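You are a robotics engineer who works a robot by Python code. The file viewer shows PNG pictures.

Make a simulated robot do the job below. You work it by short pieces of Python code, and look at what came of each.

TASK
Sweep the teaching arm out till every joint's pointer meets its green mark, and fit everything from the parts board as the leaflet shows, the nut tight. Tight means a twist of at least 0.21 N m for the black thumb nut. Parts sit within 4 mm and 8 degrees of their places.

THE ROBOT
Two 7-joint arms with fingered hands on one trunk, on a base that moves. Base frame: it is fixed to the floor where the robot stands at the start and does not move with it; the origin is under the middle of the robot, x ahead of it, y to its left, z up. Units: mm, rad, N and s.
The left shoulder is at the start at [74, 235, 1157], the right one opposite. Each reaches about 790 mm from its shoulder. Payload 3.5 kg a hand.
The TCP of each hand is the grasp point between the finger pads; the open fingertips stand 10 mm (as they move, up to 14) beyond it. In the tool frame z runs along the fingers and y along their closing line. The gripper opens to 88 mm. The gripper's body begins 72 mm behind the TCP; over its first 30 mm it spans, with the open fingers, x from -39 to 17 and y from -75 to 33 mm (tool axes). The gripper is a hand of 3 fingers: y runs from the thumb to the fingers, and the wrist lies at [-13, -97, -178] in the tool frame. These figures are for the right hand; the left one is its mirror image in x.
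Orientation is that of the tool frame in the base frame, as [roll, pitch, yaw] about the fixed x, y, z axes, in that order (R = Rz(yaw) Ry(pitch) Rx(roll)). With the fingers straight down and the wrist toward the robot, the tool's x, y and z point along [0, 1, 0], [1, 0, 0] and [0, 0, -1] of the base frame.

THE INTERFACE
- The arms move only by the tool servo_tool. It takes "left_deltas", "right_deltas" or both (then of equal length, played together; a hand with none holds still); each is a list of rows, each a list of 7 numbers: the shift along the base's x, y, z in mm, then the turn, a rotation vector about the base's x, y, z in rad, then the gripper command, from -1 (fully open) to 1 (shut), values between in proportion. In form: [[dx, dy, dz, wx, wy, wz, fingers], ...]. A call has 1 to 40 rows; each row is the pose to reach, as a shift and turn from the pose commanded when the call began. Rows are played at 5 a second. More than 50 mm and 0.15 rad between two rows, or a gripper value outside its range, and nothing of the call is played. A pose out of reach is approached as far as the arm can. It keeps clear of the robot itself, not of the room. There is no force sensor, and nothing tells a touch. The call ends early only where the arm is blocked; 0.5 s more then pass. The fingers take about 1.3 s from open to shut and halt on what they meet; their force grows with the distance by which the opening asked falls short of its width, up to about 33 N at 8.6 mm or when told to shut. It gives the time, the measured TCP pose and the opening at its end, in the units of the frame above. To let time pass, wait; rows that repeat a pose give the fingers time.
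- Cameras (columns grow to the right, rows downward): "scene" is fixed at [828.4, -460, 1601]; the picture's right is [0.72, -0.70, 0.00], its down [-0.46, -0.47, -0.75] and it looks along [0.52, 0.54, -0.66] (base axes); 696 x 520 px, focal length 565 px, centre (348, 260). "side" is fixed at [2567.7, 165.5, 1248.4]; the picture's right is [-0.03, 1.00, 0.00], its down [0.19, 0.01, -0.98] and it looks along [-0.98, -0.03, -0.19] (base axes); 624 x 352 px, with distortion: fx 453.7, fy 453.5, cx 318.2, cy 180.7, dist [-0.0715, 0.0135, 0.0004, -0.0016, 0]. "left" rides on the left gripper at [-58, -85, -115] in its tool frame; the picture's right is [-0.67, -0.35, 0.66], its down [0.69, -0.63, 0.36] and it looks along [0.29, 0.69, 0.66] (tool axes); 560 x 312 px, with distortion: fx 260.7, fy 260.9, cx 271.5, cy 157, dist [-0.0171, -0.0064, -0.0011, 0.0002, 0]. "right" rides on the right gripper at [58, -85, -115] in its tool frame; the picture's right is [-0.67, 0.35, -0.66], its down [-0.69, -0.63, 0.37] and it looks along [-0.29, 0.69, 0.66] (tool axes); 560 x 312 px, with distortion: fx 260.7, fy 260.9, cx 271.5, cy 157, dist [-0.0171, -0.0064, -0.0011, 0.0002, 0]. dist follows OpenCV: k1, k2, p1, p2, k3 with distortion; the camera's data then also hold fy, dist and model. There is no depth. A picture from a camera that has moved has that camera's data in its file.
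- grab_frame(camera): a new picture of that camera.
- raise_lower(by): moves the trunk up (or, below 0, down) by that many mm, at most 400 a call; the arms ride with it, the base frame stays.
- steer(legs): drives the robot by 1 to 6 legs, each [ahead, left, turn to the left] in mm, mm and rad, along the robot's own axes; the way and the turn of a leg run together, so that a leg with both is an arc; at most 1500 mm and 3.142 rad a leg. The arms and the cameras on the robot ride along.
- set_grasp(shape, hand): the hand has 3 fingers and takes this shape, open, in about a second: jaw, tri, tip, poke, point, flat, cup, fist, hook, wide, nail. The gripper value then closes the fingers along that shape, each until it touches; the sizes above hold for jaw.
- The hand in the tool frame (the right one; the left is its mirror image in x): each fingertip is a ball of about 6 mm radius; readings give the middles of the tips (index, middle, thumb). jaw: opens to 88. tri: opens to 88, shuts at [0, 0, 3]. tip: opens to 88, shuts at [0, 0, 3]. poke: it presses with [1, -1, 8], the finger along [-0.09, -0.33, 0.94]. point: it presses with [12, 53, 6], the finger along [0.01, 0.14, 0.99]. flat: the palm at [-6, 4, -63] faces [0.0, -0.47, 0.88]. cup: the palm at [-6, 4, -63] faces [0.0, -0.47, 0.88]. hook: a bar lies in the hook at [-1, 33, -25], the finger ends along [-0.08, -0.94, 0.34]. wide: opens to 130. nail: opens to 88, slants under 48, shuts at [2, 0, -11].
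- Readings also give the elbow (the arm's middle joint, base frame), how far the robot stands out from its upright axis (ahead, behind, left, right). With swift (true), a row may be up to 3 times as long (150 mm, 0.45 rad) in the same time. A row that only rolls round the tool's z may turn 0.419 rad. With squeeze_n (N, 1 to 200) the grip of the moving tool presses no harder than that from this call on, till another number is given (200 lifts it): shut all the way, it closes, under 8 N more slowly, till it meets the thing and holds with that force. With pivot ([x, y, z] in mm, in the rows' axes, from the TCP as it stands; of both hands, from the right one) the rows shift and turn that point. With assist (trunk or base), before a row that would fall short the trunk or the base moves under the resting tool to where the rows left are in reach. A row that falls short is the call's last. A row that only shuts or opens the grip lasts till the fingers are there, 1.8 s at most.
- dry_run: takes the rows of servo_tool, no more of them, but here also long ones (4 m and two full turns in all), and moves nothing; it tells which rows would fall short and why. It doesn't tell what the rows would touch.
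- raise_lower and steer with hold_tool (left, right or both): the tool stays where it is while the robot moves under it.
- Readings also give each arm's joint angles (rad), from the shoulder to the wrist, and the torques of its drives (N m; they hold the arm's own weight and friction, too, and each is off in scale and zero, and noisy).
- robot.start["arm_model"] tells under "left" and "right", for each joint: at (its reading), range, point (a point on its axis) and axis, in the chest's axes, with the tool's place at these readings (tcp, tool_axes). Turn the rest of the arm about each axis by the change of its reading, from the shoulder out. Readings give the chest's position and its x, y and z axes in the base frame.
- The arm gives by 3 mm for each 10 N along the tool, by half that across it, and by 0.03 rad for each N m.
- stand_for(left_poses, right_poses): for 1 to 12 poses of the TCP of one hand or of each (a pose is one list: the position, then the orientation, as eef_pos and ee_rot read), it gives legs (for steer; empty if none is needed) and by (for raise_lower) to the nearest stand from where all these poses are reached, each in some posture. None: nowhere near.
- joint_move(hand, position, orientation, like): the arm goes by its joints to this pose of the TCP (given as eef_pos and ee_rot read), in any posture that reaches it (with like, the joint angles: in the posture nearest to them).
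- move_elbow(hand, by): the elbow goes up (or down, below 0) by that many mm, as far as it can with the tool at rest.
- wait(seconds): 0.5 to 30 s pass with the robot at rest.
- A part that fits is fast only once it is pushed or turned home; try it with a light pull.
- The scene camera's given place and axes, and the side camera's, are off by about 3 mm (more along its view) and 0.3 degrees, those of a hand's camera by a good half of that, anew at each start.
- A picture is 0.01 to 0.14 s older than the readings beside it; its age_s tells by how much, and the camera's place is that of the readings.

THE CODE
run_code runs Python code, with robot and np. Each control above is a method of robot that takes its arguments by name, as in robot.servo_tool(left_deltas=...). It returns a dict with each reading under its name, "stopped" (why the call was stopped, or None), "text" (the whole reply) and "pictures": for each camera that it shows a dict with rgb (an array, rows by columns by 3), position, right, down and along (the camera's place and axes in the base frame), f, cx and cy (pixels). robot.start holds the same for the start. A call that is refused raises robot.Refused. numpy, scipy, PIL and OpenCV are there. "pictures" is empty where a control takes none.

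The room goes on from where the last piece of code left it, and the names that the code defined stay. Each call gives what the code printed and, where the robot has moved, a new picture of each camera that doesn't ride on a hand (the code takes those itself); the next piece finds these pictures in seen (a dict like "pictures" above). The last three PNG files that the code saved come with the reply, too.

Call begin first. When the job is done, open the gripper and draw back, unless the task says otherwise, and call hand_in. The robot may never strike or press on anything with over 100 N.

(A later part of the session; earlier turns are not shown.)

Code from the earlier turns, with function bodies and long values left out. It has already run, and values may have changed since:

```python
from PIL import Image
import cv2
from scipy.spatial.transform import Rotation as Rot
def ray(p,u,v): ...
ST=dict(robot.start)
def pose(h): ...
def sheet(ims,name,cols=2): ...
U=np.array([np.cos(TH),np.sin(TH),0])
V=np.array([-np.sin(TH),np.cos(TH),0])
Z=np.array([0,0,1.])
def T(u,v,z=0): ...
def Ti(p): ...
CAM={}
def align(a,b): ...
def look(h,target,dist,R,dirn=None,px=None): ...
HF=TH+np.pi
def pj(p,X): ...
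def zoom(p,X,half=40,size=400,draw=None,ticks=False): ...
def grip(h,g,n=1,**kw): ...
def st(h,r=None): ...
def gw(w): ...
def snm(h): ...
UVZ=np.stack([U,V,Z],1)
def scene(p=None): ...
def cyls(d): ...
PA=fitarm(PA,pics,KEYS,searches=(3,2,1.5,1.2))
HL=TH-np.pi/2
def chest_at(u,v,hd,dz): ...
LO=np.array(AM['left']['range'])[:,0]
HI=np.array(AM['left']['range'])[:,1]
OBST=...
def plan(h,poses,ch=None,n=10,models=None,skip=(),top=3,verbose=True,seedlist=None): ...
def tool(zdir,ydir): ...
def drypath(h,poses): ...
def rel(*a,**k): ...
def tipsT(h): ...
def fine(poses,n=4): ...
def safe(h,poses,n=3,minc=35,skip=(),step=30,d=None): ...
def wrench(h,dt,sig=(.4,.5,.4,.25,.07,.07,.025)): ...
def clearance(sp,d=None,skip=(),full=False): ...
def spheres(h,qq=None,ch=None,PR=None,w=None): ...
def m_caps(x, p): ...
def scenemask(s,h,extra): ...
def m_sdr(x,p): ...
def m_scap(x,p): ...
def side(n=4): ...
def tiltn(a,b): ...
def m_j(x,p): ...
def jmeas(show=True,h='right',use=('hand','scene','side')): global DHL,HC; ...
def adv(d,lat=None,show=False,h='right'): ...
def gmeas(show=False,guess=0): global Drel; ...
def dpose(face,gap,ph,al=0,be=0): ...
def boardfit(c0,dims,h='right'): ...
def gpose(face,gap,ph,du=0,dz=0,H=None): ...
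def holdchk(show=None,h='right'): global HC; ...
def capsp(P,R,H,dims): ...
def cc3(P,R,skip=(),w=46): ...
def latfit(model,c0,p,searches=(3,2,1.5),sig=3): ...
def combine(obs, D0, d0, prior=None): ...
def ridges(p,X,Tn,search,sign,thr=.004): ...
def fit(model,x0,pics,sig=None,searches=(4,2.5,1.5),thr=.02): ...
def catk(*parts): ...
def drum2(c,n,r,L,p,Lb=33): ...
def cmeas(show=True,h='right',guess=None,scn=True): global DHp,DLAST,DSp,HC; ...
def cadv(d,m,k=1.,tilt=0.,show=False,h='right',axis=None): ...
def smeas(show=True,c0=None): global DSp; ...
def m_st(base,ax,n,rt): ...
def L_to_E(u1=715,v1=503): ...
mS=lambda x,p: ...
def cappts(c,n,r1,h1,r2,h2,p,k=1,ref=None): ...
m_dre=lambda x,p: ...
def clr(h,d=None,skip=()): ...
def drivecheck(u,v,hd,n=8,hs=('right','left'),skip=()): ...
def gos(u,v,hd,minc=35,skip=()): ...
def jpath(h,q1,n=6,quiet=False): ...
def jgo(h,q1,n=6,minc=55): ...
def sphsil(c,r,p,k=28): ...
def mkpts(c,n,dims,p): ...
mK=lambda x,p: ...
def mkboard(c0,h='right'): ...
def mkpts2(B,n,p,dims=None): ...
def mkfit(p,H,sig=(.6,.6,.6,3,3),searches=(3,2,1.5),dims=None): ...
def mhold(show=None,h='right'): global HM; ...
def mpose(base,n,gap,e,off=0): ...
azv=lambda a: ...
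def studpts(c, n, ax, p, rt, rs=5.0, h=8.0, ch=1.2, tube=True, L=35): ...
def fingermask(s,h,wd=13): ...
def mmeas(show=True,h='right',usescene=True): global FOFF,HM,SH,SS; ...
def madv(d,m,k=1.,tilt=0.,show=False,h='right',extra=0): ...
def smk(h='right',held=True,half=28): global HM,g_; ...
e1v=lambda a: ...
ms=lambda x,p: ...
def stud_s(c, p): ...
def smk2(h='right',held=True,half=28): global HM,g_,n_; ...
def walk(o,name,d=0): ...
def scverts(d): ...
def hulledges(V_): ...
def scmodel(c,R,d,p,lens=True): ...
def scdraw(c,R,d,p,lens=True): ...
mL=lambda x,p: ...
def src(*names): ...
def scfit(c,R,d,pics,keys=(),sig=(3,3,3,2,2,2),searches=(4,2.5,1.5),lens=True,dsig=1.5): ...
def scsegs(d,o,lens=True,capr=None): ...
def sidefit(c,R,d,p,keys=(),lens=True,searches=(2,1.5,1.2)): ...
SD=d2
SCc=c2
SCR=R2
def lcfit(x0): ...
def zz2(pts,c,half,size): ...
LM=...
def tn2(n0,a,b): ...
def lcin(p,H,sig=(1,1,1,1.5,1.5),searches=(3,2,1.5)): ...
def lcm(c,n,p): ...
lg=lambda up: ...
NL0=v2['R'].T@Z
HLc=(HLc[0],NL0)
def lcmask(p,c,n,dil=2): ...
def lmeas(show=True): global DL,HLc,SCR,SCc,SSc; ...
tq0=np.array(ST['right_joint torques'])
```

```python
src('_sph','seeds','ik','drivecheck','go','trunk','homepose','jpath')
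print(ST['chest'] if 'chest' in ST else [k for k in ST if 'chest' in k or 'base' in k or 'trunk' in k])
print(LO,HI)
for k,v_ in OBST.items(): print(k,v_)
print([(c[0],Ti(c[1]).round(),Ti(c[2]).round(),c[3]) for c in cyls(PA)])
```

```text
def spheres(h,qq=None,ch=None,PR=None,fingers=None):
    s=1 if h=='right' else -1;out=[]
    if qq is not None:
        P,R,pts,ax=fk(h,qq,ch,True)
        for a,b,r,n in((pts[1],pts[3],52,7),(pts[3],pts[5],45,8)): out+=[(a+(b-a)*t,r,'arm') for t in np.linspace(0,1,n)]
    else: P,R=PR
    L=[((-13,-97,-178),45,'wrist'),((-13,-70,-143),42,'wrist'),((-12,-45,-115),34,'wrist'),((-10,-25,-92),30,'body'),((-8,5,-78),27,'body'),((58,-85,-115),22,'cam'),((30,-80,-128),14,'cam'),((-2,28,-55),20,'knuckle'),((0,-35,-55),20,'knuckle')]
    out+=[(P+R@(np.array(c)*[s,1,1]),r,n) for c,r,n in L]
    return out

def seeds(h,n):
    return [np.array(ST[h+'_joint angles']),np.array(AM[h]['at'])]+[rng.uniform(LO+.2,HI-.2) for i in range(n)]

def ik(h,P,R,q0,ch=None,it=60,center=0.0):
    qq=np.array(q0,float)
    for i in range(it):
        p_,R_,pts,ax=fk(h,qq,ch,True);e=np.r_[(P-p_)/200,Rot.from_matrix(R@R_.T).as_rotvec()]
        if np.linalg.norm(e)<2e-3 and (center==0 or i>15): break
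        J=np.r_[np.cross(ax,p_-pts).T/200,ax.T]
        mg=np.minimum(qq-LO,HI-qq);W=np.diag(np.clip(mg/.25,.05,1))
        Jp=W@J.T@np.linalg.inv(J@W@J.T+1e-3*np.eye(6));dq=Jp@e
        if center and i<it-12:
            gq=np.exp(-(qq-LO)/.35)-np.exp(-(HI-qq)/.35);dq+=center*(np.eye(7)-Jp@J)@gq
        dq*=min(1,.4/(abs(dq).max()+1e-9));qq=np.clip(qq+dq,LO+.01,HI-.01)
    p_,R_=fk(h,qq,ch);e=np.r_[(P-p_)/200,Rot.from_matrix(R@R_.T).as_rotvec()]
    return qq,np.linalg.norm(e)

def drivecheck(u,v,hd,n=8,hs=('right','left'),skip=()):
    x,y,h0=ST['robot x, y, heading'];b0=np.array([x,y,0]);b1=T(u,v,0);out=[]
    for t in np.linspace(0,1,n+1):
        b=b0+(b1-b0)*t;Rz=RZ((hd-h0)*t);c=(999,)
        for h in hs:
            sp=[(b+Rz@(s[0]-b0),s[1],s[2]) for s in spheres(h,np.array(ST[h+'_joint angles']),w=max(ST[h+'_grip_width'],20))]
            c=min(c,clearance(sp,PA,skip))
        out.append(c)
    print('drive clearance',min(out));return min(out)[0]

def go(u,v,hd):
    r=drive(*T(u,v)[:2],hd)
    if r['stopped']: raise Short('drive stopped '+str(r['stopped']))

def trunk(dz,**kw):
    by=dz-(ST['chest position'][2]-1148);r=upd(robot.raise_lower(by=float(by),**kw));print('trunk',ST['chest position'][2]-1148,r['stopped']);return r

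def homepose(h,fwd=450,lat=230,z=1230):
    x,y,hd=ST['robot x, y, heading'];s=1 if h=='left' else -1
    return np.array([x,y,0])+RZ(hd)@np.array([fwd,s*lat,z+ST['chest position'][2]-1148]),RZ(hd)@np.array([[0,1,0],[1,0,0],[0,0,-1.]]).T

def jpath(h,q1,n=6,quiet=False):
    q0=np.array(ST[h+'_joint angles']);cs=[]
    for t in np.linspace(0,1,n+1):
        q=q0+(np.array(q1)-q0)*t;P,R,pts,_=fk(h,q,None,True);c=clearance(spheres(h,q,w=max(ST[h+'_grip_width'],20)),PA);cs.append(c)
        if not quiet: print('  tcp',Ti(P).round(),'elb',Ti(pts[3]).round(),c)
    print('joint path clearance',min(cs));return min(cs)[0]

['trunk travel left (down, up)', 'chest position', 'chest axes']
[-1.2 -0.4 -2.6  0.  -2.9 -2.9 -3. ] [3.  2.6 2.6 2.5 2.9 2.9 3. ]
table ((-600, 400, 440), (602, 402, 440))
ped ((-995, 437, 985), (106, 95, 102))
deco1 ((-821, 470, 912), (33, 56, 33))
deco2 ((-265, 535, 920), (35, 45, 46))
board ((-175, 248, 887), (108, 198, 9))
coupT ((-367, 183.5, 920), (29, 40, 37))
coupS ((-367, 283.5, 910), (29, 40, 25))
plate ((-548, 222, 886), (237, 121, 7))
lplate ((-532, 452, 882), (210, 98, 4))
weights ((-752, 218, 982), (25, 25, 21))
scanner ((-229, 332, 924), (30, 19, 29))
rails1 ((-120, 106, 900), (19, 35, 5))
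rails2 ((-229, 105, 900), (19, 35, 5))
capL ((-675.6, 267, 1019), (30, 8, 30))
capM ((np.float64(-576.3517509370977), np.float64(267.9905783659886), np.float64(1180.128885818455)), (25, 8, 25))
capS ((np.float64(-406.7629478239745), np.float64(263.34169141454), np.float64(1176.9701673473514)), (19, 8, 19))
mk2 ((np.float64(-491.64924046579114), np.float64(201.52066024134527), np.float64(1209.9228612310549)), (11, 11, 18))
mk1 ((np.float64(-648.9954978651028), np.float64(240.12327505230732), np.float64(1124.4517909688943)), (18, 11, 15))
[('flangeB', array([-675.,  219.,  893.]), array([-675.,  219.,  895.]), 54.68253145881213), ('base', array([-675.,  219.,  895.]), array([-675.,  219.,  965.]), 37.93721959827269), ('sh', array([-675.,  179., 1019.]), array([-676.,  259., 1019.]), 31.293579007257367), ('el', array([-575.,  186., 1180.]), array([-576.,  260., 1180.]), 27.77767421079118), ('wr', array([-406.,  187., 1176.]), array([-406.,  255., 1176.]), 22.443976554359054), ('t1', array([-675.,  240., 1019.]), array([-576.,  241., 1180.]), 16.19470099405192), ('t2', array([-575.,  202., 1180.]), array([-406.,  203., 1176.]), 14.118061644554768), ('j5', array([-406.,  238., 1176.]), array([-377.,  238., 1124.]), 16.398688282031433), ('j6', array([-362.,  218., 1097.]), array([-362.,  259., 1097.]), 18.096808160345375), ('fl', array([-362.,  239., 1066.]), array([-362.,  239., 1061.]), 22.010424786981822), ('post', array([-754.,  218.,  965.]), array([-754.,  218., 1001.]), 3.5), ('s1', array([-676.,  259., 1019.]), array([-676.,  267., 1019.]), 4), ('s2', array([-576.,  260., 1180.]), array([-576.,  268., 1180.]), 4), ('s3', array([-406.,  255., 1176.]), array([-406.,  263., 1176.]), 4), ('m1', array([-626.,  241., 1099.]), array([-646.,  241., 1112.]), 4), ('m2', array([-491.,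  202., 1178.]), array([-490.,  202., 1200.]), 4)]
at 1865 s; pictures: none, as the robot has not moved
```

```python
def scgrasp(c,R,tilt,hg=24.,back=0.,up=0.):
    # c,R: scanner frame (z towards the lens); hand from its +x end
    t=np.radians(tilt);z=-R[:,0]*np.cos(t)-R[:,2]*np.sin(t);Rt=tool(z,R[:,1]);return c+R[:,2]*(hg+up)-z*3+R[:,0]*back,Rt
def Rroll(a): return Rot.from_rotvec(U*np.radians(a)).as_matrix()@UVZ
FL=T(-362.5,239.5,1061)
sk=('scanner',)
def flipposes(cen,tilt,sgn=-1,n=8): 
    out=[]
    for a in np.linspace(0,180,n+1):
        R=Rroll(sgn*a);out.append(scgrasp(cen-R[:,2]*24,R,tilt))
    return out
for cs_,tilt in ((T(-229,334,893.5),20),(T(-229,334,893.5),15),(T(-135,300,893.5),15),(T(-135,300,893.5),10)):
    Pg=scgrasp(cs_,UVZ,tilt);print(Ti(cs_),tilt,'pick',clearance(spheres('right',PR=Pg,w=50),PA,sk,True),'ins',clearance(spheres('right',PR=scgrasp(FL,Rroll(180),tilt),w=30),PA,sk,True))
tilt=15
print('F2 pick+flip');cen=T(-150,300,1010)
ps=fine([scgrasp(T(-150,300,893.5),UVZ,tilt),scgrasp(cen-Z*24,UVZ,tilt)],2)+flipposes(cen,tilt)[1:]
r1=plan('right',ps,None,n=12,skip=sk,top=4)
ins=fine([scgrasp(T(-200,260,1030),Rroll(180),tilt),scgrasp(FL-Z*30,Rroll(180),tilt),scgrasp(FL,Rroll(180),tilt)],2)
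for stand in ((503,402,HL,200),(300,407,HF,100),(300,407,HF,0),(300,407,HF,200),(300,407,HF+.35,100)):
    print(stand);plan('right',ins,chest_at(*stand),n=10,skip=sk,top=3)
```

```text
[-229.   334.   893.5] 20 pick [(8, 'board', 'tip'), (24, 'table', 'tip'), (78, 'rails1', 'wrist'), (79, 'plate', 'tip')] ins [(11, 'fl', 'tip'), (24, 'board', 'cam'), (29, 'j6', 'tip'), (40, 'table', 'cam')]
[-229.   334.   893.5] 15 pick [(-1, 'board', 'ring'), (15, 'table', 'ring'), (73, 'rails1', 'wrist'), (79, 'plate', 'tip')] ins [(11, 'fl', 'tip'), (29, 'j6', 'tip'), (32, 'board', 'cam'), (48, 'table', 'cam')]
[-135.   300.   893.5] 15 pick [(8, 'board', 'tip'), (16, 'table', 'ring'), (98, 'rails1', 'ring'), (143, 'rails2', 'tip')] ins [(11, 'fl', 'tip'), (29, 'j6', 'tip'), (32, 'board', 'cam'), (48, 'table', 'cam')]
[-135.   300.   893.5] 10 pick [(4, 'board', 'body'), (4, 'table', 'ring'), (97, 'rails1', 'ring'), (143, 'rails2', 'tip')] ins [(11, 'fl', 'tip'), (29, 'j6', 'tip'), (41, 'board', 'cam'), (57, 'table', 'cam')]
F2 pick+flip
  margin 0.42 (8, 'board', 'body') [0.28, 1.13, -1.39, 1.32, 1.51, -2.24, -1.13] -> [-0.43, 1.25, -0.95, 1.63, -0.21, -2.26, 1.84] elbowT [  -1.  323. 1212.]
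  margin 0.41 (8, 'board', 'body') [0.67, 1.08, -2.07, 1.31, 1.69, -1.87, -1.14] -> [-0.29, 1.3, -1.16, 1.63, -0.0, -2.41, 2.0] elbowT [  15.  249. 1235.]
  margin 0.30 (8, 'board', 'body') [-0.22, 0.41, 0.19, 1.29, -0.02, -2.19, -2.09] -> [-0.46, -0.1, 0.9, 1.63, -0.22, 0.59, -1.5] elbowT [ 133.  437. 1083.]
  margin 0.23 (8, 'board', 'body') [-0.23, 0.63, -0.11, 1.29, 0.48, -2.42, -1.74] -> [-0.34, -0.17, 1.08, 1.63, -0.59, 0.63, -1.24] elbowT [  83.  436. 1111.]
(503, 402, np.float64(-1.075122819228507), 200)
  margin 0.47 (2, 'board', 'cam') [0.03, 1.38, -1.47, 1.5, 0.22, -2.4, 2.24] -> [0.13, 1.32, -1.57, 0.81, -0.13, -1.64, 2.2] elbowT [ -28.  355. 1259.]
  margin 0.49 (1, 'board', 'cam') [-0.64, 0.83, -0.07, 1.47, -1.11, -1.41, 1.39] -> [-0.32, 1.05, -0.18, 0.79, -1.24, -1.16, 1.81] elbowT [  52.  518. 1197.]
  margin 0.39 (1, 'board', 'cam') [-0.18, -0.01, 1.14, 1.5, -0.55, 0.6, -1.19] -> [-0.04, 0.56, 1.17, 0.81, -0.54, 0.75, -1.19] elbowT [ 240.  439. 1054.]
(300, 407, np.float64(3.6372661611561825), 100)
  margin 0.21 (1, 'board', 'cam') [1.32, 0.17, -1.81, 1.47, -0.42, -1.5, 0.9] -> [1.41, -0.04, -1.7, 0.66, -0.82, -0.91, 1.2] elbowT [ -38.  602. 1120.]
  margin 0.20 (1, 'board', 'cam') [0.49, -0.05, -0.87, 1.45, -1.51, -0.43, 0.17] -> [1.16, -0.09, -1.02, 0.66, -1.6, -0.6, 1.04] elbowT [133. 599. 966.]
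  margin 0.14 (1, 'board', 'cam') [1.74, -0.07, -2.3, 1.45, 2.16, 1.91, -2.86] -> [1.44, -0.04, -1.76, 0.66, 1.89, 0.93, -2.41] elbowT [ -40.  510. 1214.]
(300, 407, np.float64(3.6372661611561825), 0)
  margin 0.08 (1, 'board', 'cam') [0.33, -0.32, -0.61, 1.71, -0.19, -0.29, -1.57] -> [0.98, -0.29, -0.27, 1.03, -0.26, -0.05, -1.37] elbowT [183. 532. 871.]
  margin 0.05 (1, 'board', 'cam') [0.51, -0.11, -0.77, 1.71, 2.25, 0.46, 2.15] -> [0.99, -0.25, -0.34, 1.03, 2.28, 0.08, 2.39] elbowT [129. 580. 871.]
  margin 0.05 (1, 'board', 'cam') [0.58, -0.05, -0.83, 1.72, -0.71, -0.55, -0.57] -> [0.99, -0.25, -0.34, 1.03, -0.85, -0.08, -0.68] elbowT [108. 595. 878.]
(300, 407, np.float64(3.6372661611561825), 200)
  none
(300, 407, np.float64(3.9872661611561826), 100)
  margin 0.21 (1, 'board', 'cam') [0.07, -0.19, -0.39, 1.75, -2.26, -0.08, 0.34] -> [0.63, 0.04, -0.29, 1.29, -1.75, -0.17, 0.27] elbowT [189. 550. 949.]
  margin 0.17 (1, 'board', 'cam') [0.05, -0.24, -0.36, 1.74, -0.16, 0.05, -1.86] -> [0.6, -0.1, -0.11, 1.29, -0.03, 0.05, -1.74] elbowT [198. 540. 952.]
  margin 0.14 (1, 'board', 'cam') [0.04, -0.26, -0.34, 1.74, -0.75, 0.06, -1.3] -> [0.6, -0.12, -0.08, 1.29, -0.56, 0.06, -1.25] elbowT [203. 534. 954.]
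at 1865 s; pictures: none, as the robot has not moved
```

```python
ins=fine([scgrasp(FL+U*90-Z*25,Rroll(180),15),scgrasp(FL-Z*25,Rroll(180),15),scgrasp(FL,Rroll(180),15)],2)
def lview(az,dist,roll,el=0,px=(400,150),tg=None):
    a=np.radians(az);e=np.radians(el);dirn=-(U*np.cos(a)+V*np.sin(a))*np.cos(e)-Z*np.sin(e)
    R0=Rot.from_rotvec(dirn*np.radians(roll)).as_matrix()@align(tool(-Z,dirn)@ray(CAM['left'],*px)[1],dirn)@tool(-Z,dirn)
    return look('left',FL-Z*4 if tg is None else tg,dist,R0,dirn,px)
import time as _t;t0=_t.time()
for stand in ((300,407,HF,100),(310,400,HF+.3,150),(330,395,HF+.55,150),(345,393,HF+.8,150),(345,393,HF+.8,230)):
    print(np.round(stand,2));ch=chest_at(*stand);plan('right',ins,ch,n=6,skip=sk,top=2)
    for az,dist in ((-60,220),(-75,200)):
        best=[]
        for roll in (-90,-45,0,45,90):
            ps=lview(az,dist,roll);r=plan('left',[ps],ch,n=2,skip=sk,verbose=False)
            if r: best.append((round(r[0][0],2),roll,r[0][1],Ti(ps[0]).round().tolist(),np.round(r[0][2],2).tolist()))
        print('   left',az,dist,sorted(best)[::-1][:2])
print(_t.time()-t0)
```

```text
[300.  407.    3.6 100. ]
  margin 0.20 (7, 'board', 'cam') [0.65, -0.21, -0.64, 1.12, -2.11, -0.29, 0.66] -> [1.13, -0.11, -0.91, 0.66, -1.76, -0.55, 1.05] elbowT [ 98. 548. 996.]
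  margin 0.18 (7, 'board', 'cam') [1.41, 0.07, -1.84, 1.14, 1.96, 1.29, -2.82] -> [1.38, -0.03, -1.62, 0.66, 1.78, 0.87, -2.43] elbowT [ -40.  567. 1140.]
   left -60 220 [(np.float64(1.12), 90, (90, 'j6', 'knuckle'), [-309.0, 178.0, 1125.0], [0.75, 1.04, -0.54, 1.39, -0.61, 1.02, -0.28]), (np.float64(1.0), 45, (73, 'wr', 'knuckle'), [-354.0, 151.0, 1116.0], [1.22, 1.11, -1.35, 1.04, 0.14, 1.22, -0.03])]
   left -75 200 [(np.float64(0.86), 90, (72, 'j6', 'knuckle'), [-332.0, 185.0, 1125.0], [1.12, 0.96, -0.96, 0.89, -0.56, 1.6, -0.63])]
[310.  400.    3.9 150. ]
  margin 0.70 (7, 'board', 'cam') [0.82, 0.36, -1.19, 1.31, -1.06, -1.02, 0.69] -> [1.0, 0.35, -1.19, 1.03, -1.13, -0.88, 0.9] elbowT [ -28.  598. 1076.]
  margin 0.24 (7, 'board', 'cam') [0.39, -0.16, -0.27, 1.29, 0.08, 0.27, -2.03] -> [0.69, -0.04, -0.23, 1.01, 0.21, 0.31, -1.99] elbowT [ 119.  526. 1012.]
   left -60 220 [(np.float64(0.69), 90, (90, 'j6', 'knuckle'), [-309.0, 178.0, 1125.0], [1.2, 0.52, -0.95, 0.73, -0.62, 1.33, -0.58])]
   left -75 200 []
[330.  395.    4.2 150. ]
  margin 0.74 (7, 'board', 'cam') [0.36, 0.33, -0.52, 1.51, -1.53, -0.61, 0.46] -> [0.59, 0.46, -0.56, 1.3, -1.47, -0.58, 0.64] elbowT [  38.  588. 1016.]
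  margin 0.72 (7, 'board', 'cam') [1.17, 0.7, -1.84, 1.53, -0.31, -1.75, 1.19] -> [1.2, 0.75, -1.74, 1.31, -0.49, -1.41, 1.19] elbowT [-129.  537. 1180.]
   left -60 220 []
   left -75 200 []
[345.  393.    4.4 150. ]
  margin 0.64 (7, 'board', 'cam') [0.08, 0.23, -0.09, 1.68, -1.86, -0.38, 0.52] -> [0.27, 0.46, -0.1, 1.5, -1.66, -0.39, 0.57] elbowT [ 81. 563. 999.]
  margin 0.36 (7, 'board', 'cam') [1.3, 0.9, -2.21, 1.7, 0.15, -2.22, 1.65] -> [1.22, 1.05, -1.98, 1.52, -0.24, -1.72, 1.43] elbowT [-162.  452. 1232.]
   left -60 220 []
   left -75 200 []
[345.  393.    4.4 230. ]
  margin 0.29 (7, 'board', 'cam') [1.16, 0.68, -2.27, 1.36, 0.22, -2.2, 1.81] -> [1.07, 0.84, -1.99, 1.18, -0.25, -1.72, 1.58] elbowT [-131.  424. 1249.]
  margin 0.23 (7, 'board', 'cam') [0.18, -0.17, 0.41, 1.35, -0.69, 0.57, -1.52] -> [0.36, 0.06, 0.39, 1.16, -0.51, 0.5, -1.49] elbowT [ 141.  468. 1076.]
   left -60 220 []
   left -75 200 []
14.728050470352173
at 1865 s; pictures: none, as the robot has not moved
```

```python
def scm(show=False):
    global HLc,SCc,SCR
    p=snm('right');c,n,H=lcin(p,HLc,sig=(1,1,1,.4,.4),searches=(2.5,1.5,1.2));HLc=(H[0],NL0)
    q=dict(p);q['mask']=lcmask(p,c,n,3)|cv2.dilate(LM.astype('u1'),np.ones((5,5),'u1')).astype(bool)
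    SCc,SCR,_=scfit(c-Z*43.3-UVZ@[.7,1,0],SCR,SD,[q],(),sig=(2,2,2,.15,.15,1),searches=(3,2,1.5,1.2))
    print('sc',Ti(SCc),'yaw %.1f'%np.degrees(np.arctan2(SCR[:,0]@V,SCR[:,0]@U)),'cap-lens',((c-SCc-Z*49.4)@UVZ).round(1),fit.info,'w',ST['right_grip_width'])
    if show: sheet([zoom(p,c-Z*10,90,700,np.r_[lcm(c,n,p)[0],scdraw(SCc,SCR,SD,p)])],'a.png',1)
P,R=pose('right');print(drypath('right',fine([(P,R),(P+Z*5,R),(P+Z*5+U*93-V*30,R)],3)[1:]))
rel('right',(0,0,5),n=3,quiet=True);scm()
rel('right',(93,-30,0),(0,0,np.radians(2.8)),n=16);scm()
rel('right',(0,0,-5),n=3,quiet=True);scm();tq0=np.array(ST['right_joint torques'])
for k in range(6):
    rel('right',(0,0,-1.5),n=2,quiet=True);scm();F=wrench('right',np.array(ST['right_joint torques'])-tq0);print('   F',F[0])
    if F[0][2]<-3: break
scm(True)
```

```text
every row is in reach
sc [-228.7  332.4  903.8] yaw -0.7 cap-lens [ 0.1  0.8 -6. ] n=70 med=0.18 w 24.6
right T [-136.3  305.6  957.8] rpy [3.139, 0.001, 0.487] w 24.2 stop None
sc [-136.   303.7  904.3] yaw 1.0 cap-lens [-0.   0.1 -6.8] n=70 med=0.19 w 24.2
sc [-134.7  304.6  898.5] yaw 0.6 cap-lens [-0.1  0.  -6.6] n=70 med=0.19 w 24.1
sc [-136.1  304.3  896.5] yaw -0.1 cap-lens [ 0.   0.2 -6.3] n=70 med=0.12 w 24.1
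   F [-0.   0.  -1.6]
sc [-135.9  303.2  896.1] yaw -0.1 cap-lens [-0.   0.3 -6.2] n=70 med=0.13 w 24.1
   F [-0.2 -0.7 -2.2]
sc [-134.2  303.8  893.1] yaw -0.3 cap-lens [-0.1  0.3 -6.2] n=70 med=0.16 w 24.1
   F [ 0.4 -0.3 -1.1]
sc [-134.2  303.7  892.7] yaw -0.3 cap-lens [-0.2  0.7 -5.9] n=70 med=0.12 w 23.7
   F [-0.8 -1.5 -7.5]
sc [-134.1  303.7  892.6] yaw -0.3 cap-lens [-0.2  0.8 -5.8] n=70 med=0.13 w 23.7
at 1874 s; pictures: scene, side, a.png
```

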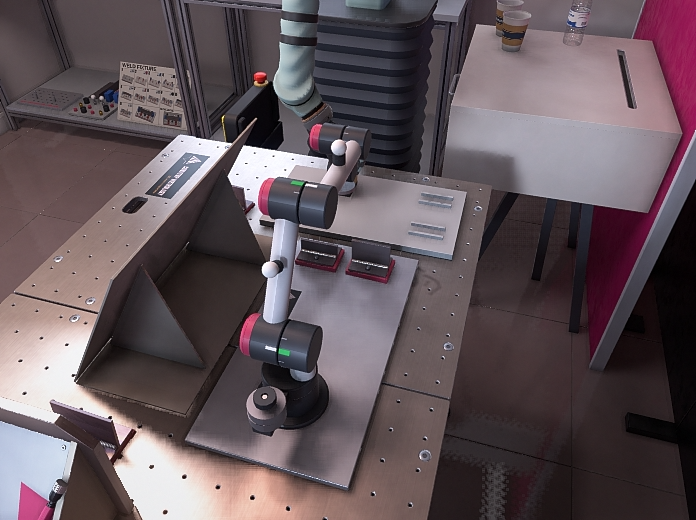

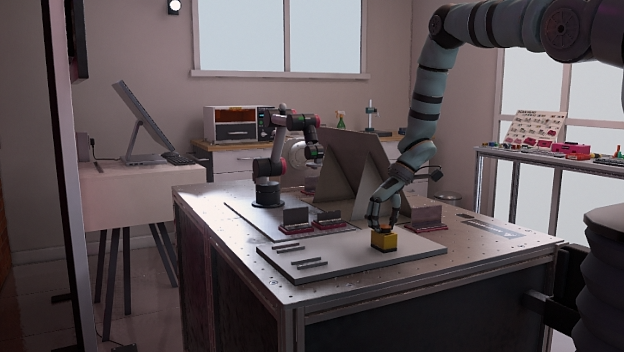

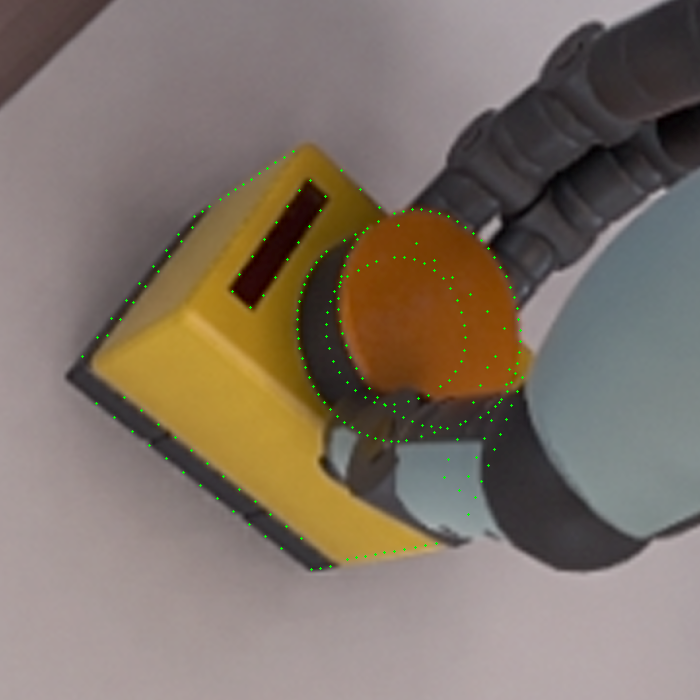

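```python
rel('right',(0,0,1.5),n=1,quiet=True);grip('right',gw(50),4,squeeze_n=200)
rel('right',(0,0,45),n=5)
OBST['scanner']=((-134,304,922),(30,19,29))
v5=snm('right')
SCc,SCR,_=scfit(SCc,SCR,SD,[v5],(),sig=(2,2,2,.15,.15,1),searches=(3,2,1.5,1.2),lens=False);print(Ti(SCc),fit.info)
sheet([zoom(v5,SCc+Z*30,70,700,np.r_[lcm(SCc+Z*42.5,Z,v5)[0],scdraw(SCc,SCR,SD,v5,False)]),zoom(side(),SCc+Z*30,25,700)],'a.png',2)
rel('right',(40,0,110),step=25)
# pendant: where is its top?
s=scene();sd=side()
for uv in ((260,78),(226,112),(278,88),(283,140)):
    o,d_=ray(s,*uv);print(uv,[Ti(o+d_*((vv_-Ti(o)[1])/(d_@V))).round().tolist() for vv_ in (645,720,800)])
tilt=15;cen=T(-120,300,1020)
pre=scgrasp(SCc,UVZ,tilt,back=70,up=120)
ps=fine([pre,scgrasp(SCc,UVZ,tilt,back=55,up=15),scgrasp(SCc,UVZ,tilt),scgrasp(cen-Z*24,UVZ,tilt)],2)+flipposes(cen,tilt)[1:]
r1=plan('right',ps,None,n=14,skip=sk,top=5)
print(ST['right_joint angles'])
for r in r1[:4]: jpath('right',r[2],12,True)
```

```text
right T [-135.8  304.8  993.3] rpy [3.139, 0.001, 0.487] w 48.4 stop None
[-135.8  303.4  893.1] n=83 med=0.17
right T [ -97.   306.7 1103.3] rpy [3.139, 0.001, 0.487] w 48.4 stop None
(260, 78) [[189.0, 645.0, 968.0], [340.0, 720.0, 894.0], [501.0, 800.0, 816.0]]
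(226, 112) [[-12.0, 645.0, 967.0], [116.0, 720.0, 894.0], [252.0, 800.0, 816.0]]
(278, 88) [[298.0, 645.0, 892.0], [461.0, 720.0, 810.0], [635.0, 800.0, 723.0]]
(283, 140) [[301.0, 645.0, 721.0], [465.0, 720.0, 619.0], [639.0, 800.0, 511.0]]
  margin 0.31 (9, 'board', 'body') [0.79, 1.39, -1.93, 1.99, 2.08, -2.51, -0.53] -> [-0.37, 1.29, -1.06, 1.74, -0.04, -2.47, 1.93] elbowT [ -20.  270. 1319.]
  margin 0.21 (9, 'board', 'body') [-0.35, 0.14, 0.31, 1.96, -0.18, -2.48, -2.38] -> [-0.5, -0.19, 0.87, 1.74, -0.23, 0.56, -1.51] elbowT [ 212.  476. 1068.]
  margin 0.10 (9, 'board', 'body') [-0.34, 0.11, 0.32, 1.96, 1.04, 2.43, -1.15] -> [-0.29, -0.3, 1.18, 1.75, 2.66, -0.66, 2.38] elbowT [ 217.  474. 1066.]
[-0.072, 2.32, -1.566, 1.969, -1.714, -0.918, -2.393]
joint path clearance (67, 'scanner', 'tip')
joint path clearance (83, 'scanner', 'tip')
joint path clearance (41, 'table', 'finger')
at 1879 s; pictures: scene, side, a.png
```

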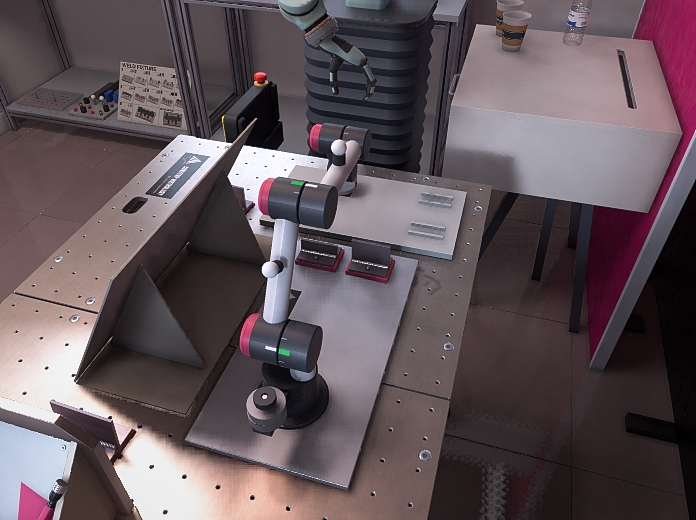

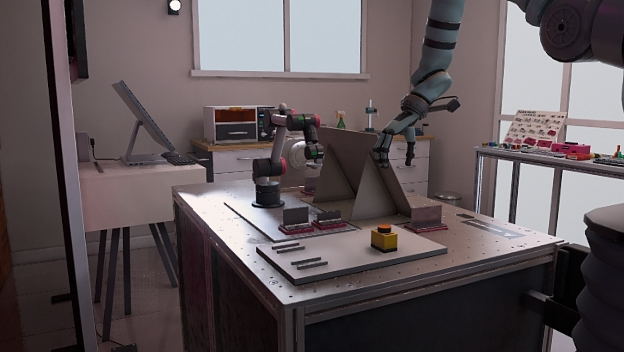

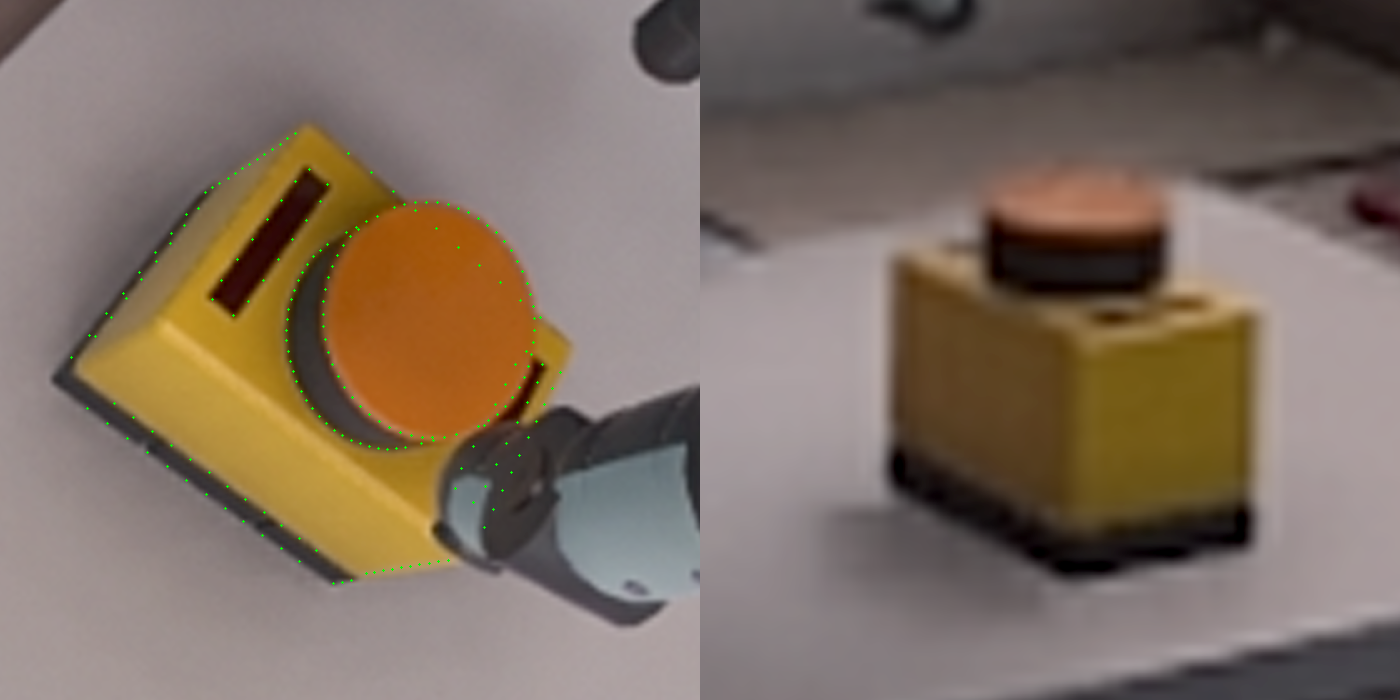

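```python
OBST['pendant']=((150,760,700),(170,115,275))
jpath('right',r1[0][2],10);st('left')
jgo('right',r1[0][2],n=10,minc=55)
```

```text
tcp [ -96.  309. 1104.] elb [  17.  388. 1539.] (144, 'scanner', 'tip')
  tcp [-100.  254. 1106.] elb [   1.  396. 1516.] (139, 'scanner', 'tip')
  tcp [-121.  216. 1114.] elb [ -13.  399. 1491.] (153, 'scanner', 'tip')
  tcp [-151.  199. 1118.] elb [ -24.  397. 1465.] (149, 'j6', 'finger')
  tcp [-179.  201. 1113.] elb [ -33.  391. 1439.] (125, 'j6', 'finger')
  tcp [-195.  218. 1097.] elb [ -39.  380. 1414.] (113, 'j6', 'tip')
  tcp [-195.  242. 1076.] elb [ -42.  364. 1389.] (107, 'scanner', 'body')
  tcp [-177.  266. 1055.] elb [ -41.  345. 1367.] (85, 'scanner', 'body')
  tcp [-146.  286. 1040.] elb [ -38.  322. 1348.] (71, 'scanner', 'tip')
  tcp [-106.  298. 1034.] elb [ -30.  297. 1332.] (66, 'scanner', 'tip')
  tcp [ -63.  303. 1038.] elb [ -20.  270. 1319.] (83, 'scanner', 'tip')
joint path clearance (66, 'scanner', 'tip')
left T [ 724.2  -47.5 1427.4] rpy [3.14, -0.002, 0.497] w 80.5 stop None
joint path clearance (67, 'scanner', 'tip')
right T [ -62.8  303.1 1041.5] rpy [-3.138, -1.303, -2.65] w 48.4 stop None
[0.791, 1.395, -1.936, 2.004, 2.063, -2.492, -0.539] (88, 'scanner', 'tip')
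at 1890 s; pictures: scene, side
```

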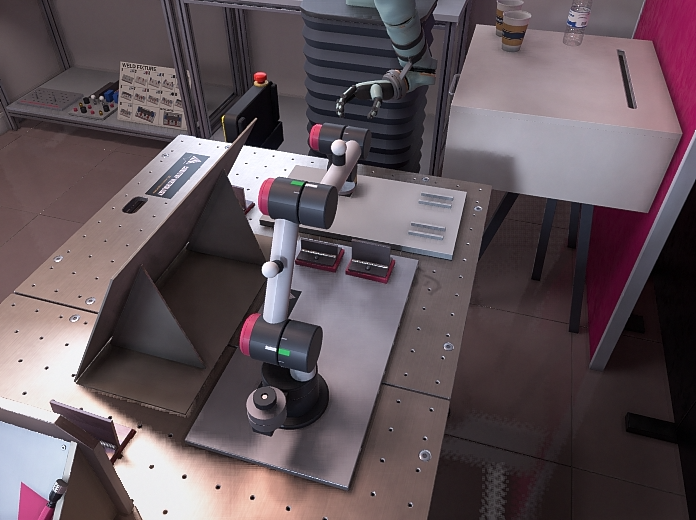

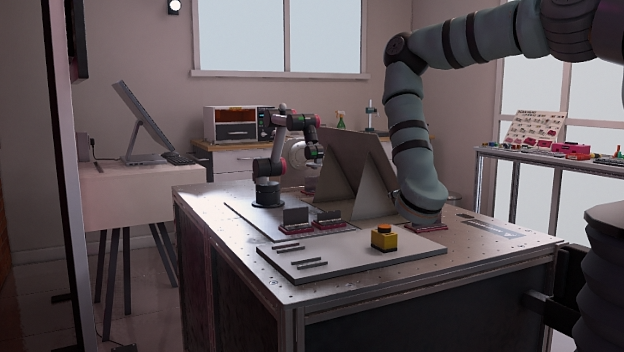

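```python
grip('right',gw(58),2)
allp=[scgrasp(SCc,UVZ,tilt,back=65,up=60),scgrasp(SCc,UVZ,tilt,back=62,up=22),scgrasp(SCc,UVZ,tilt,up=3),scgrasp(cen-Z*24,UVZ,tilt)]+flipposes(cen,tilt)[1:]
print(drypath('right',allp))
safe('right',allp[:1],n=2,minc=12);w1=snm('right')
safe('right',allp[1:2],n=2,minc=10);w2=snm('right')
c1,R1,_=scfit(SCc,SCR,SD,[w2],(),sig=(3,3,3,.15,.15,1),searches=(5,3,2,1.5),lens=False);print(Ti(c1),fit.info)
sheet([zoom(w,SCc+Z*25,75,700,np.r_[lcm(c1+Z*42,Z,w)[0],scdraw(c1,R1,SD,w,False)]) for w in (w1,w2)],'a.png',2)
Image.fromarray(w2['rgb']).resize((1120,624),Image.LANCZOS).save('b.png')
```

```text
every row is in reach
   [-65.0, 304.0, 1009.0] (60, 'scanner', 'tip') elb [-13.0, 263.0, 1299.0] mg 0.43
   [-69.0, 304.0, 979.0] (38, 'scanner', 'tip') elb [-7.0, 267.0, 1275.0] mg 0.50
[0.642, 1.234, -1.861, 1.763, 1.916, -2.367, -0.667]
   [-69.0, 303.0, 961.0] (30, 'scanner', 'tip') elb [2.0, 266.0, 1254.0] mg 0.53
   [-72.0, 303.0, 940.0] (25, 'scanner', 'tip') elb [8.0, 268.0, 1239.0] mg 0.57
[0.564, 1.131, -1.815, 1.585, 1.834, -2.288, -0.773]
[-136.   307.7  892.9] n=74 med=0.21
at 1894 s; pictures: scene, side, a.png, b.png
```

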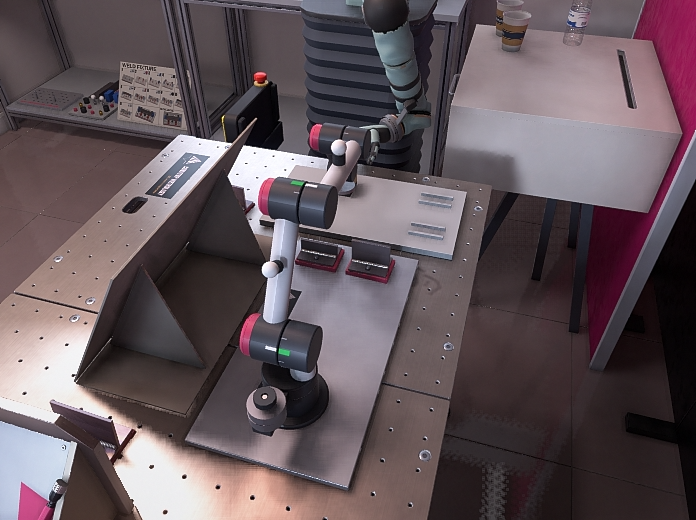

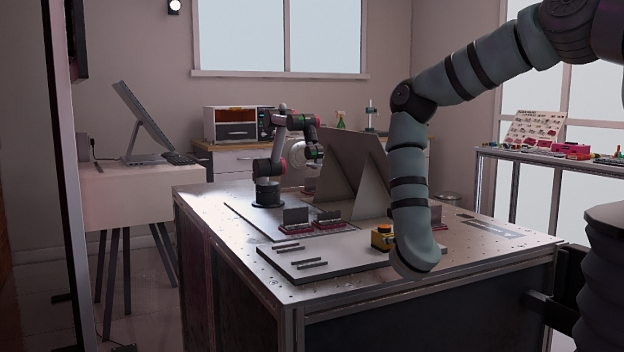

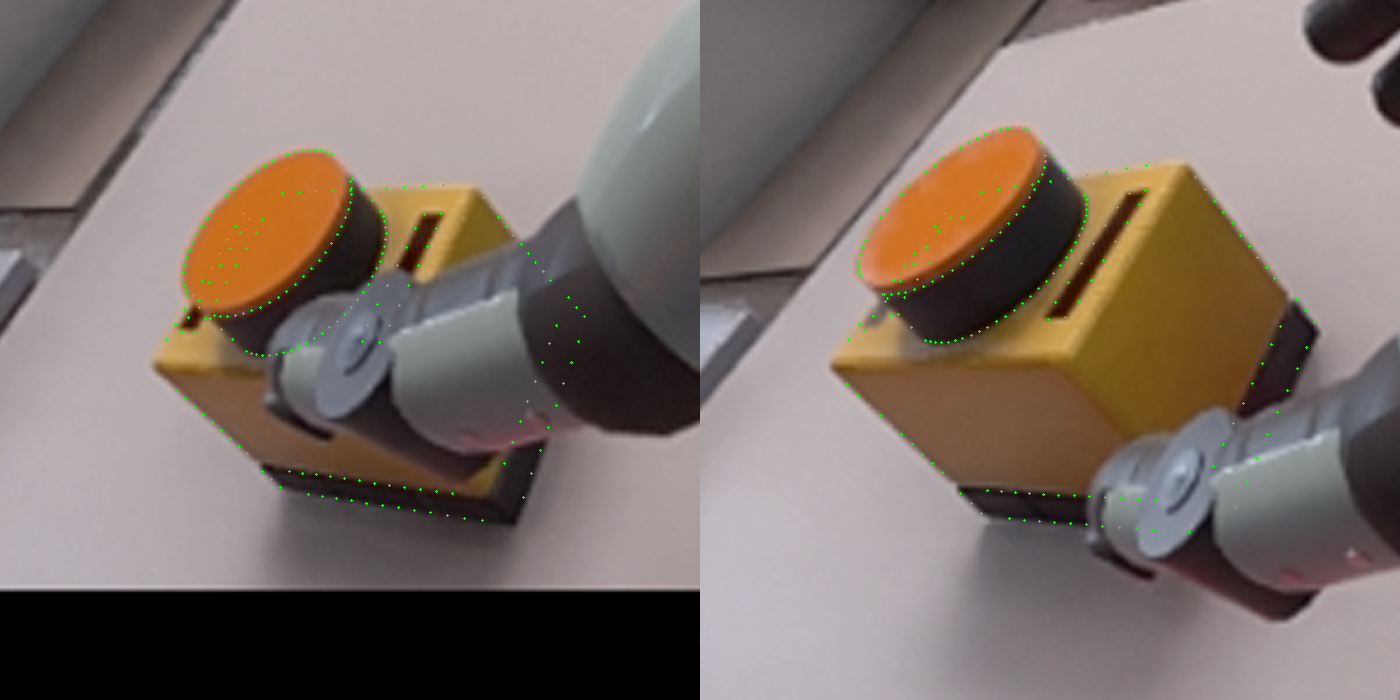

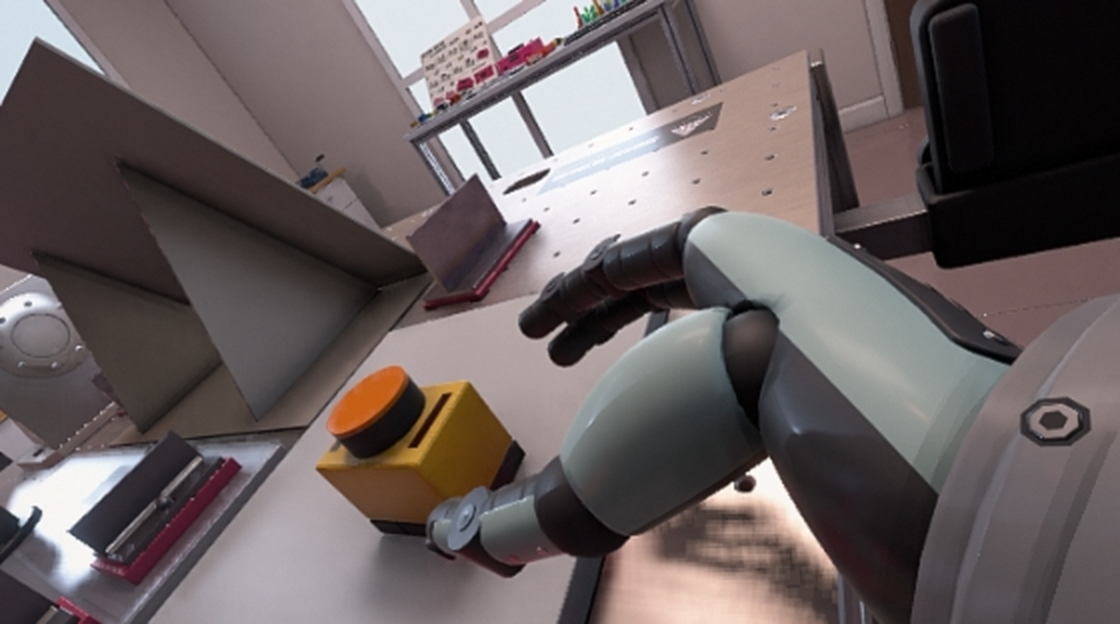

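```python
SCt=T(-135.9,305.5,893.8)
safe('right',[scgrasp(SCt,UVZ,tilt,back=45,up=8)],n=1,minc=5)
w3=snm('right')
safe('right',[scgrasp(SCt,UVZ,tilt,up=3)],n=3,minc=5,skip=sk,step=10)
w4=snm('right');print(tipsT('right'),clearance(spheres('right',np.array(ST['right_joint angles']),w=58),PA,sk,True))
def wmask(p,c,R): 
    q=dict(p);n=R[:,2];return q
c1,R1,_=scfit(c1,R1,SD,[w4],(),sig=(3,3,3,.15,.15,1),searches=(5,3,2,1.5),lens=False);print(Ti(c1),fit.info,'in tool',(w4['R'].T@(c1+Z*24-w4['P'])).round(1),'yaw %.1f'%np.degrees(np.arctan2(R1[:,0]@V,R1[:,0]@U)))
sheet([zoom(w4,c1+Z*25,90,700,np.r_[lcm(c1+Z*42,Z,w4)[0],scdraw(c1,R1,SD,w4,False)]),zoom(side(),c1+Z*30+U*50,60,700)],'a.png',2)
```

```text
[-89.0, 305.0, 926.0] (11, 'scanner', 'tip') elb [10.0, 271.0, 1232.0] mg 0.63
[0.52, 1.112, -1.787, 1.497, 1.759, -2.231, -0.857]
   [-102.0, 306.0, 925.0] (15, 'board', 'tip') elb [7.0, 278.0, 1230.0] mg 0.67
   [-118.0, 306.0, 923.0] (13, 'board', 'tip') elb [5.0, 282.0, 1235.0] mg 0.72
   [-133.0, 306.0, 921.0] (12, 'board', 'tip') elb [6.0, 285.0, 1232.0] mg 0.76
[0.473, 1.134, -1.74, 1.365, 1.625, -2.098, -1.072]
[[-137.7  341.1  926.7]
 [-133.7  341.4  912.8]
 [-135.8  270.2  919.5]] [(12, 'board', 'tip'), (19, 'table', 'ring'), (103, 'rails1', 'ring'), (146, 'rails2', 'tip')]
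[-133.9  307.7  894.1] n=29 med=0.36 in tool [-2.7  1.6  1.9] yaw 0.6
at 1897 s; pictures: scene, side, a.png
```

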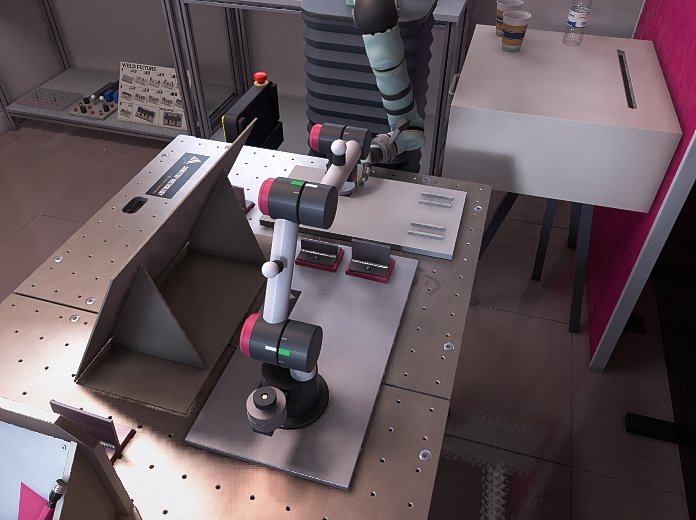

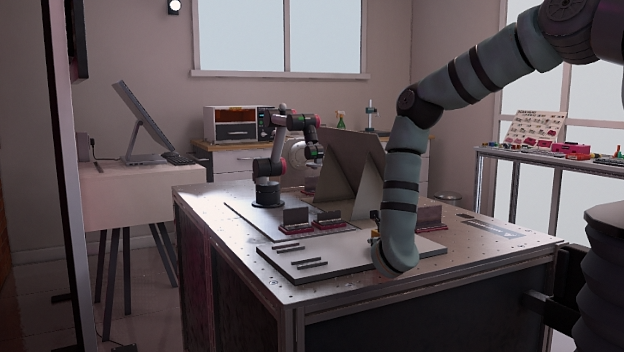

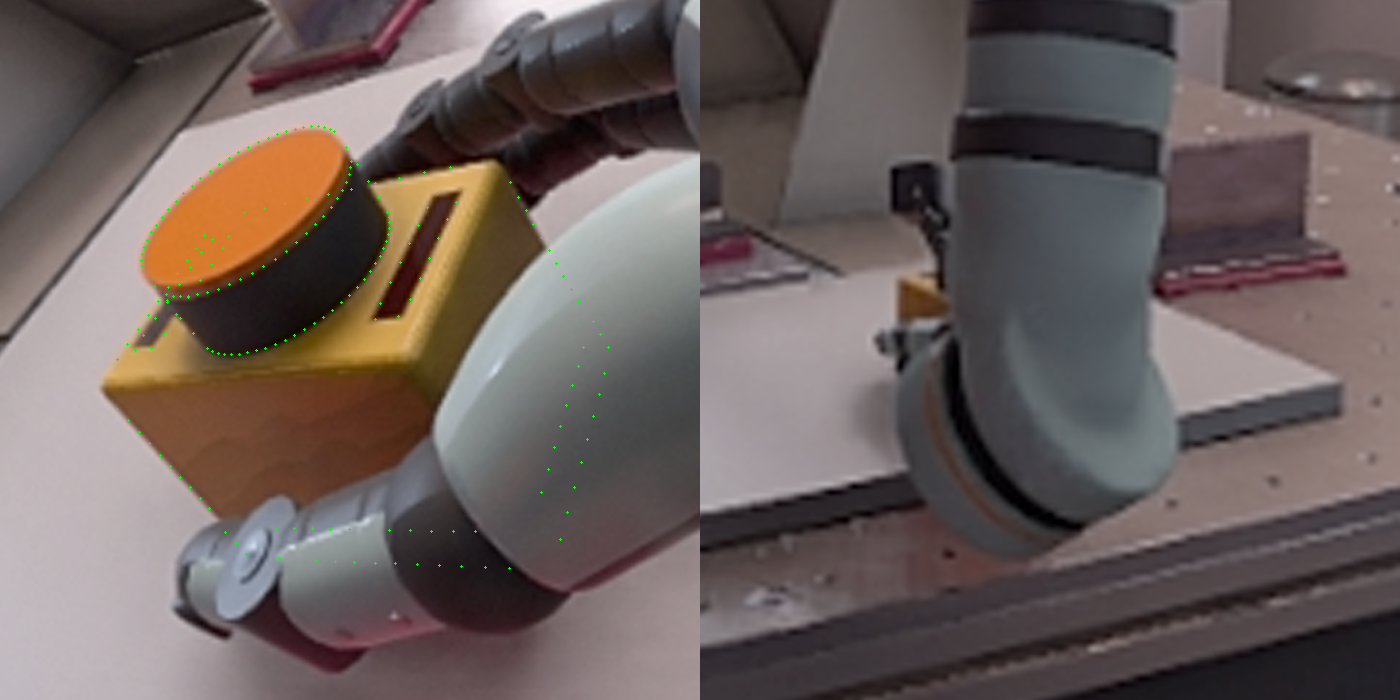

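```python
rel('right',(0.5,0,-1.5),n=1,quiet=True)
grip('right',gw(42),2)
w5=snm('right')
grip('right',1,4,squeeze_n=25);st('right');print(tipsT('right'),ST['right_fingertips'])
w6=snm('right')
spx=pj(w6,c1+Z*25)[0]
sheet([zoom(w5,spx,90,720,ticks=False),zoom(w6,spx,90,720,ticks=False)],'a.png',2)
```

```text
right T [-132.4  305.3  919.6] rpy [3.103, -1.306, -2.609] w 30.4 stop None
[[-137.2  327.3  926.4]
 [-132.9  327.2  911.1]
 [-134.2  282.8  918.6]] [[7.6, 22.0, 2.9], [-8.3, 21.8, 2.8], [-0.3, -22.5, 1.9]]
at 1900 s; pictures: scene, side, a.png
```

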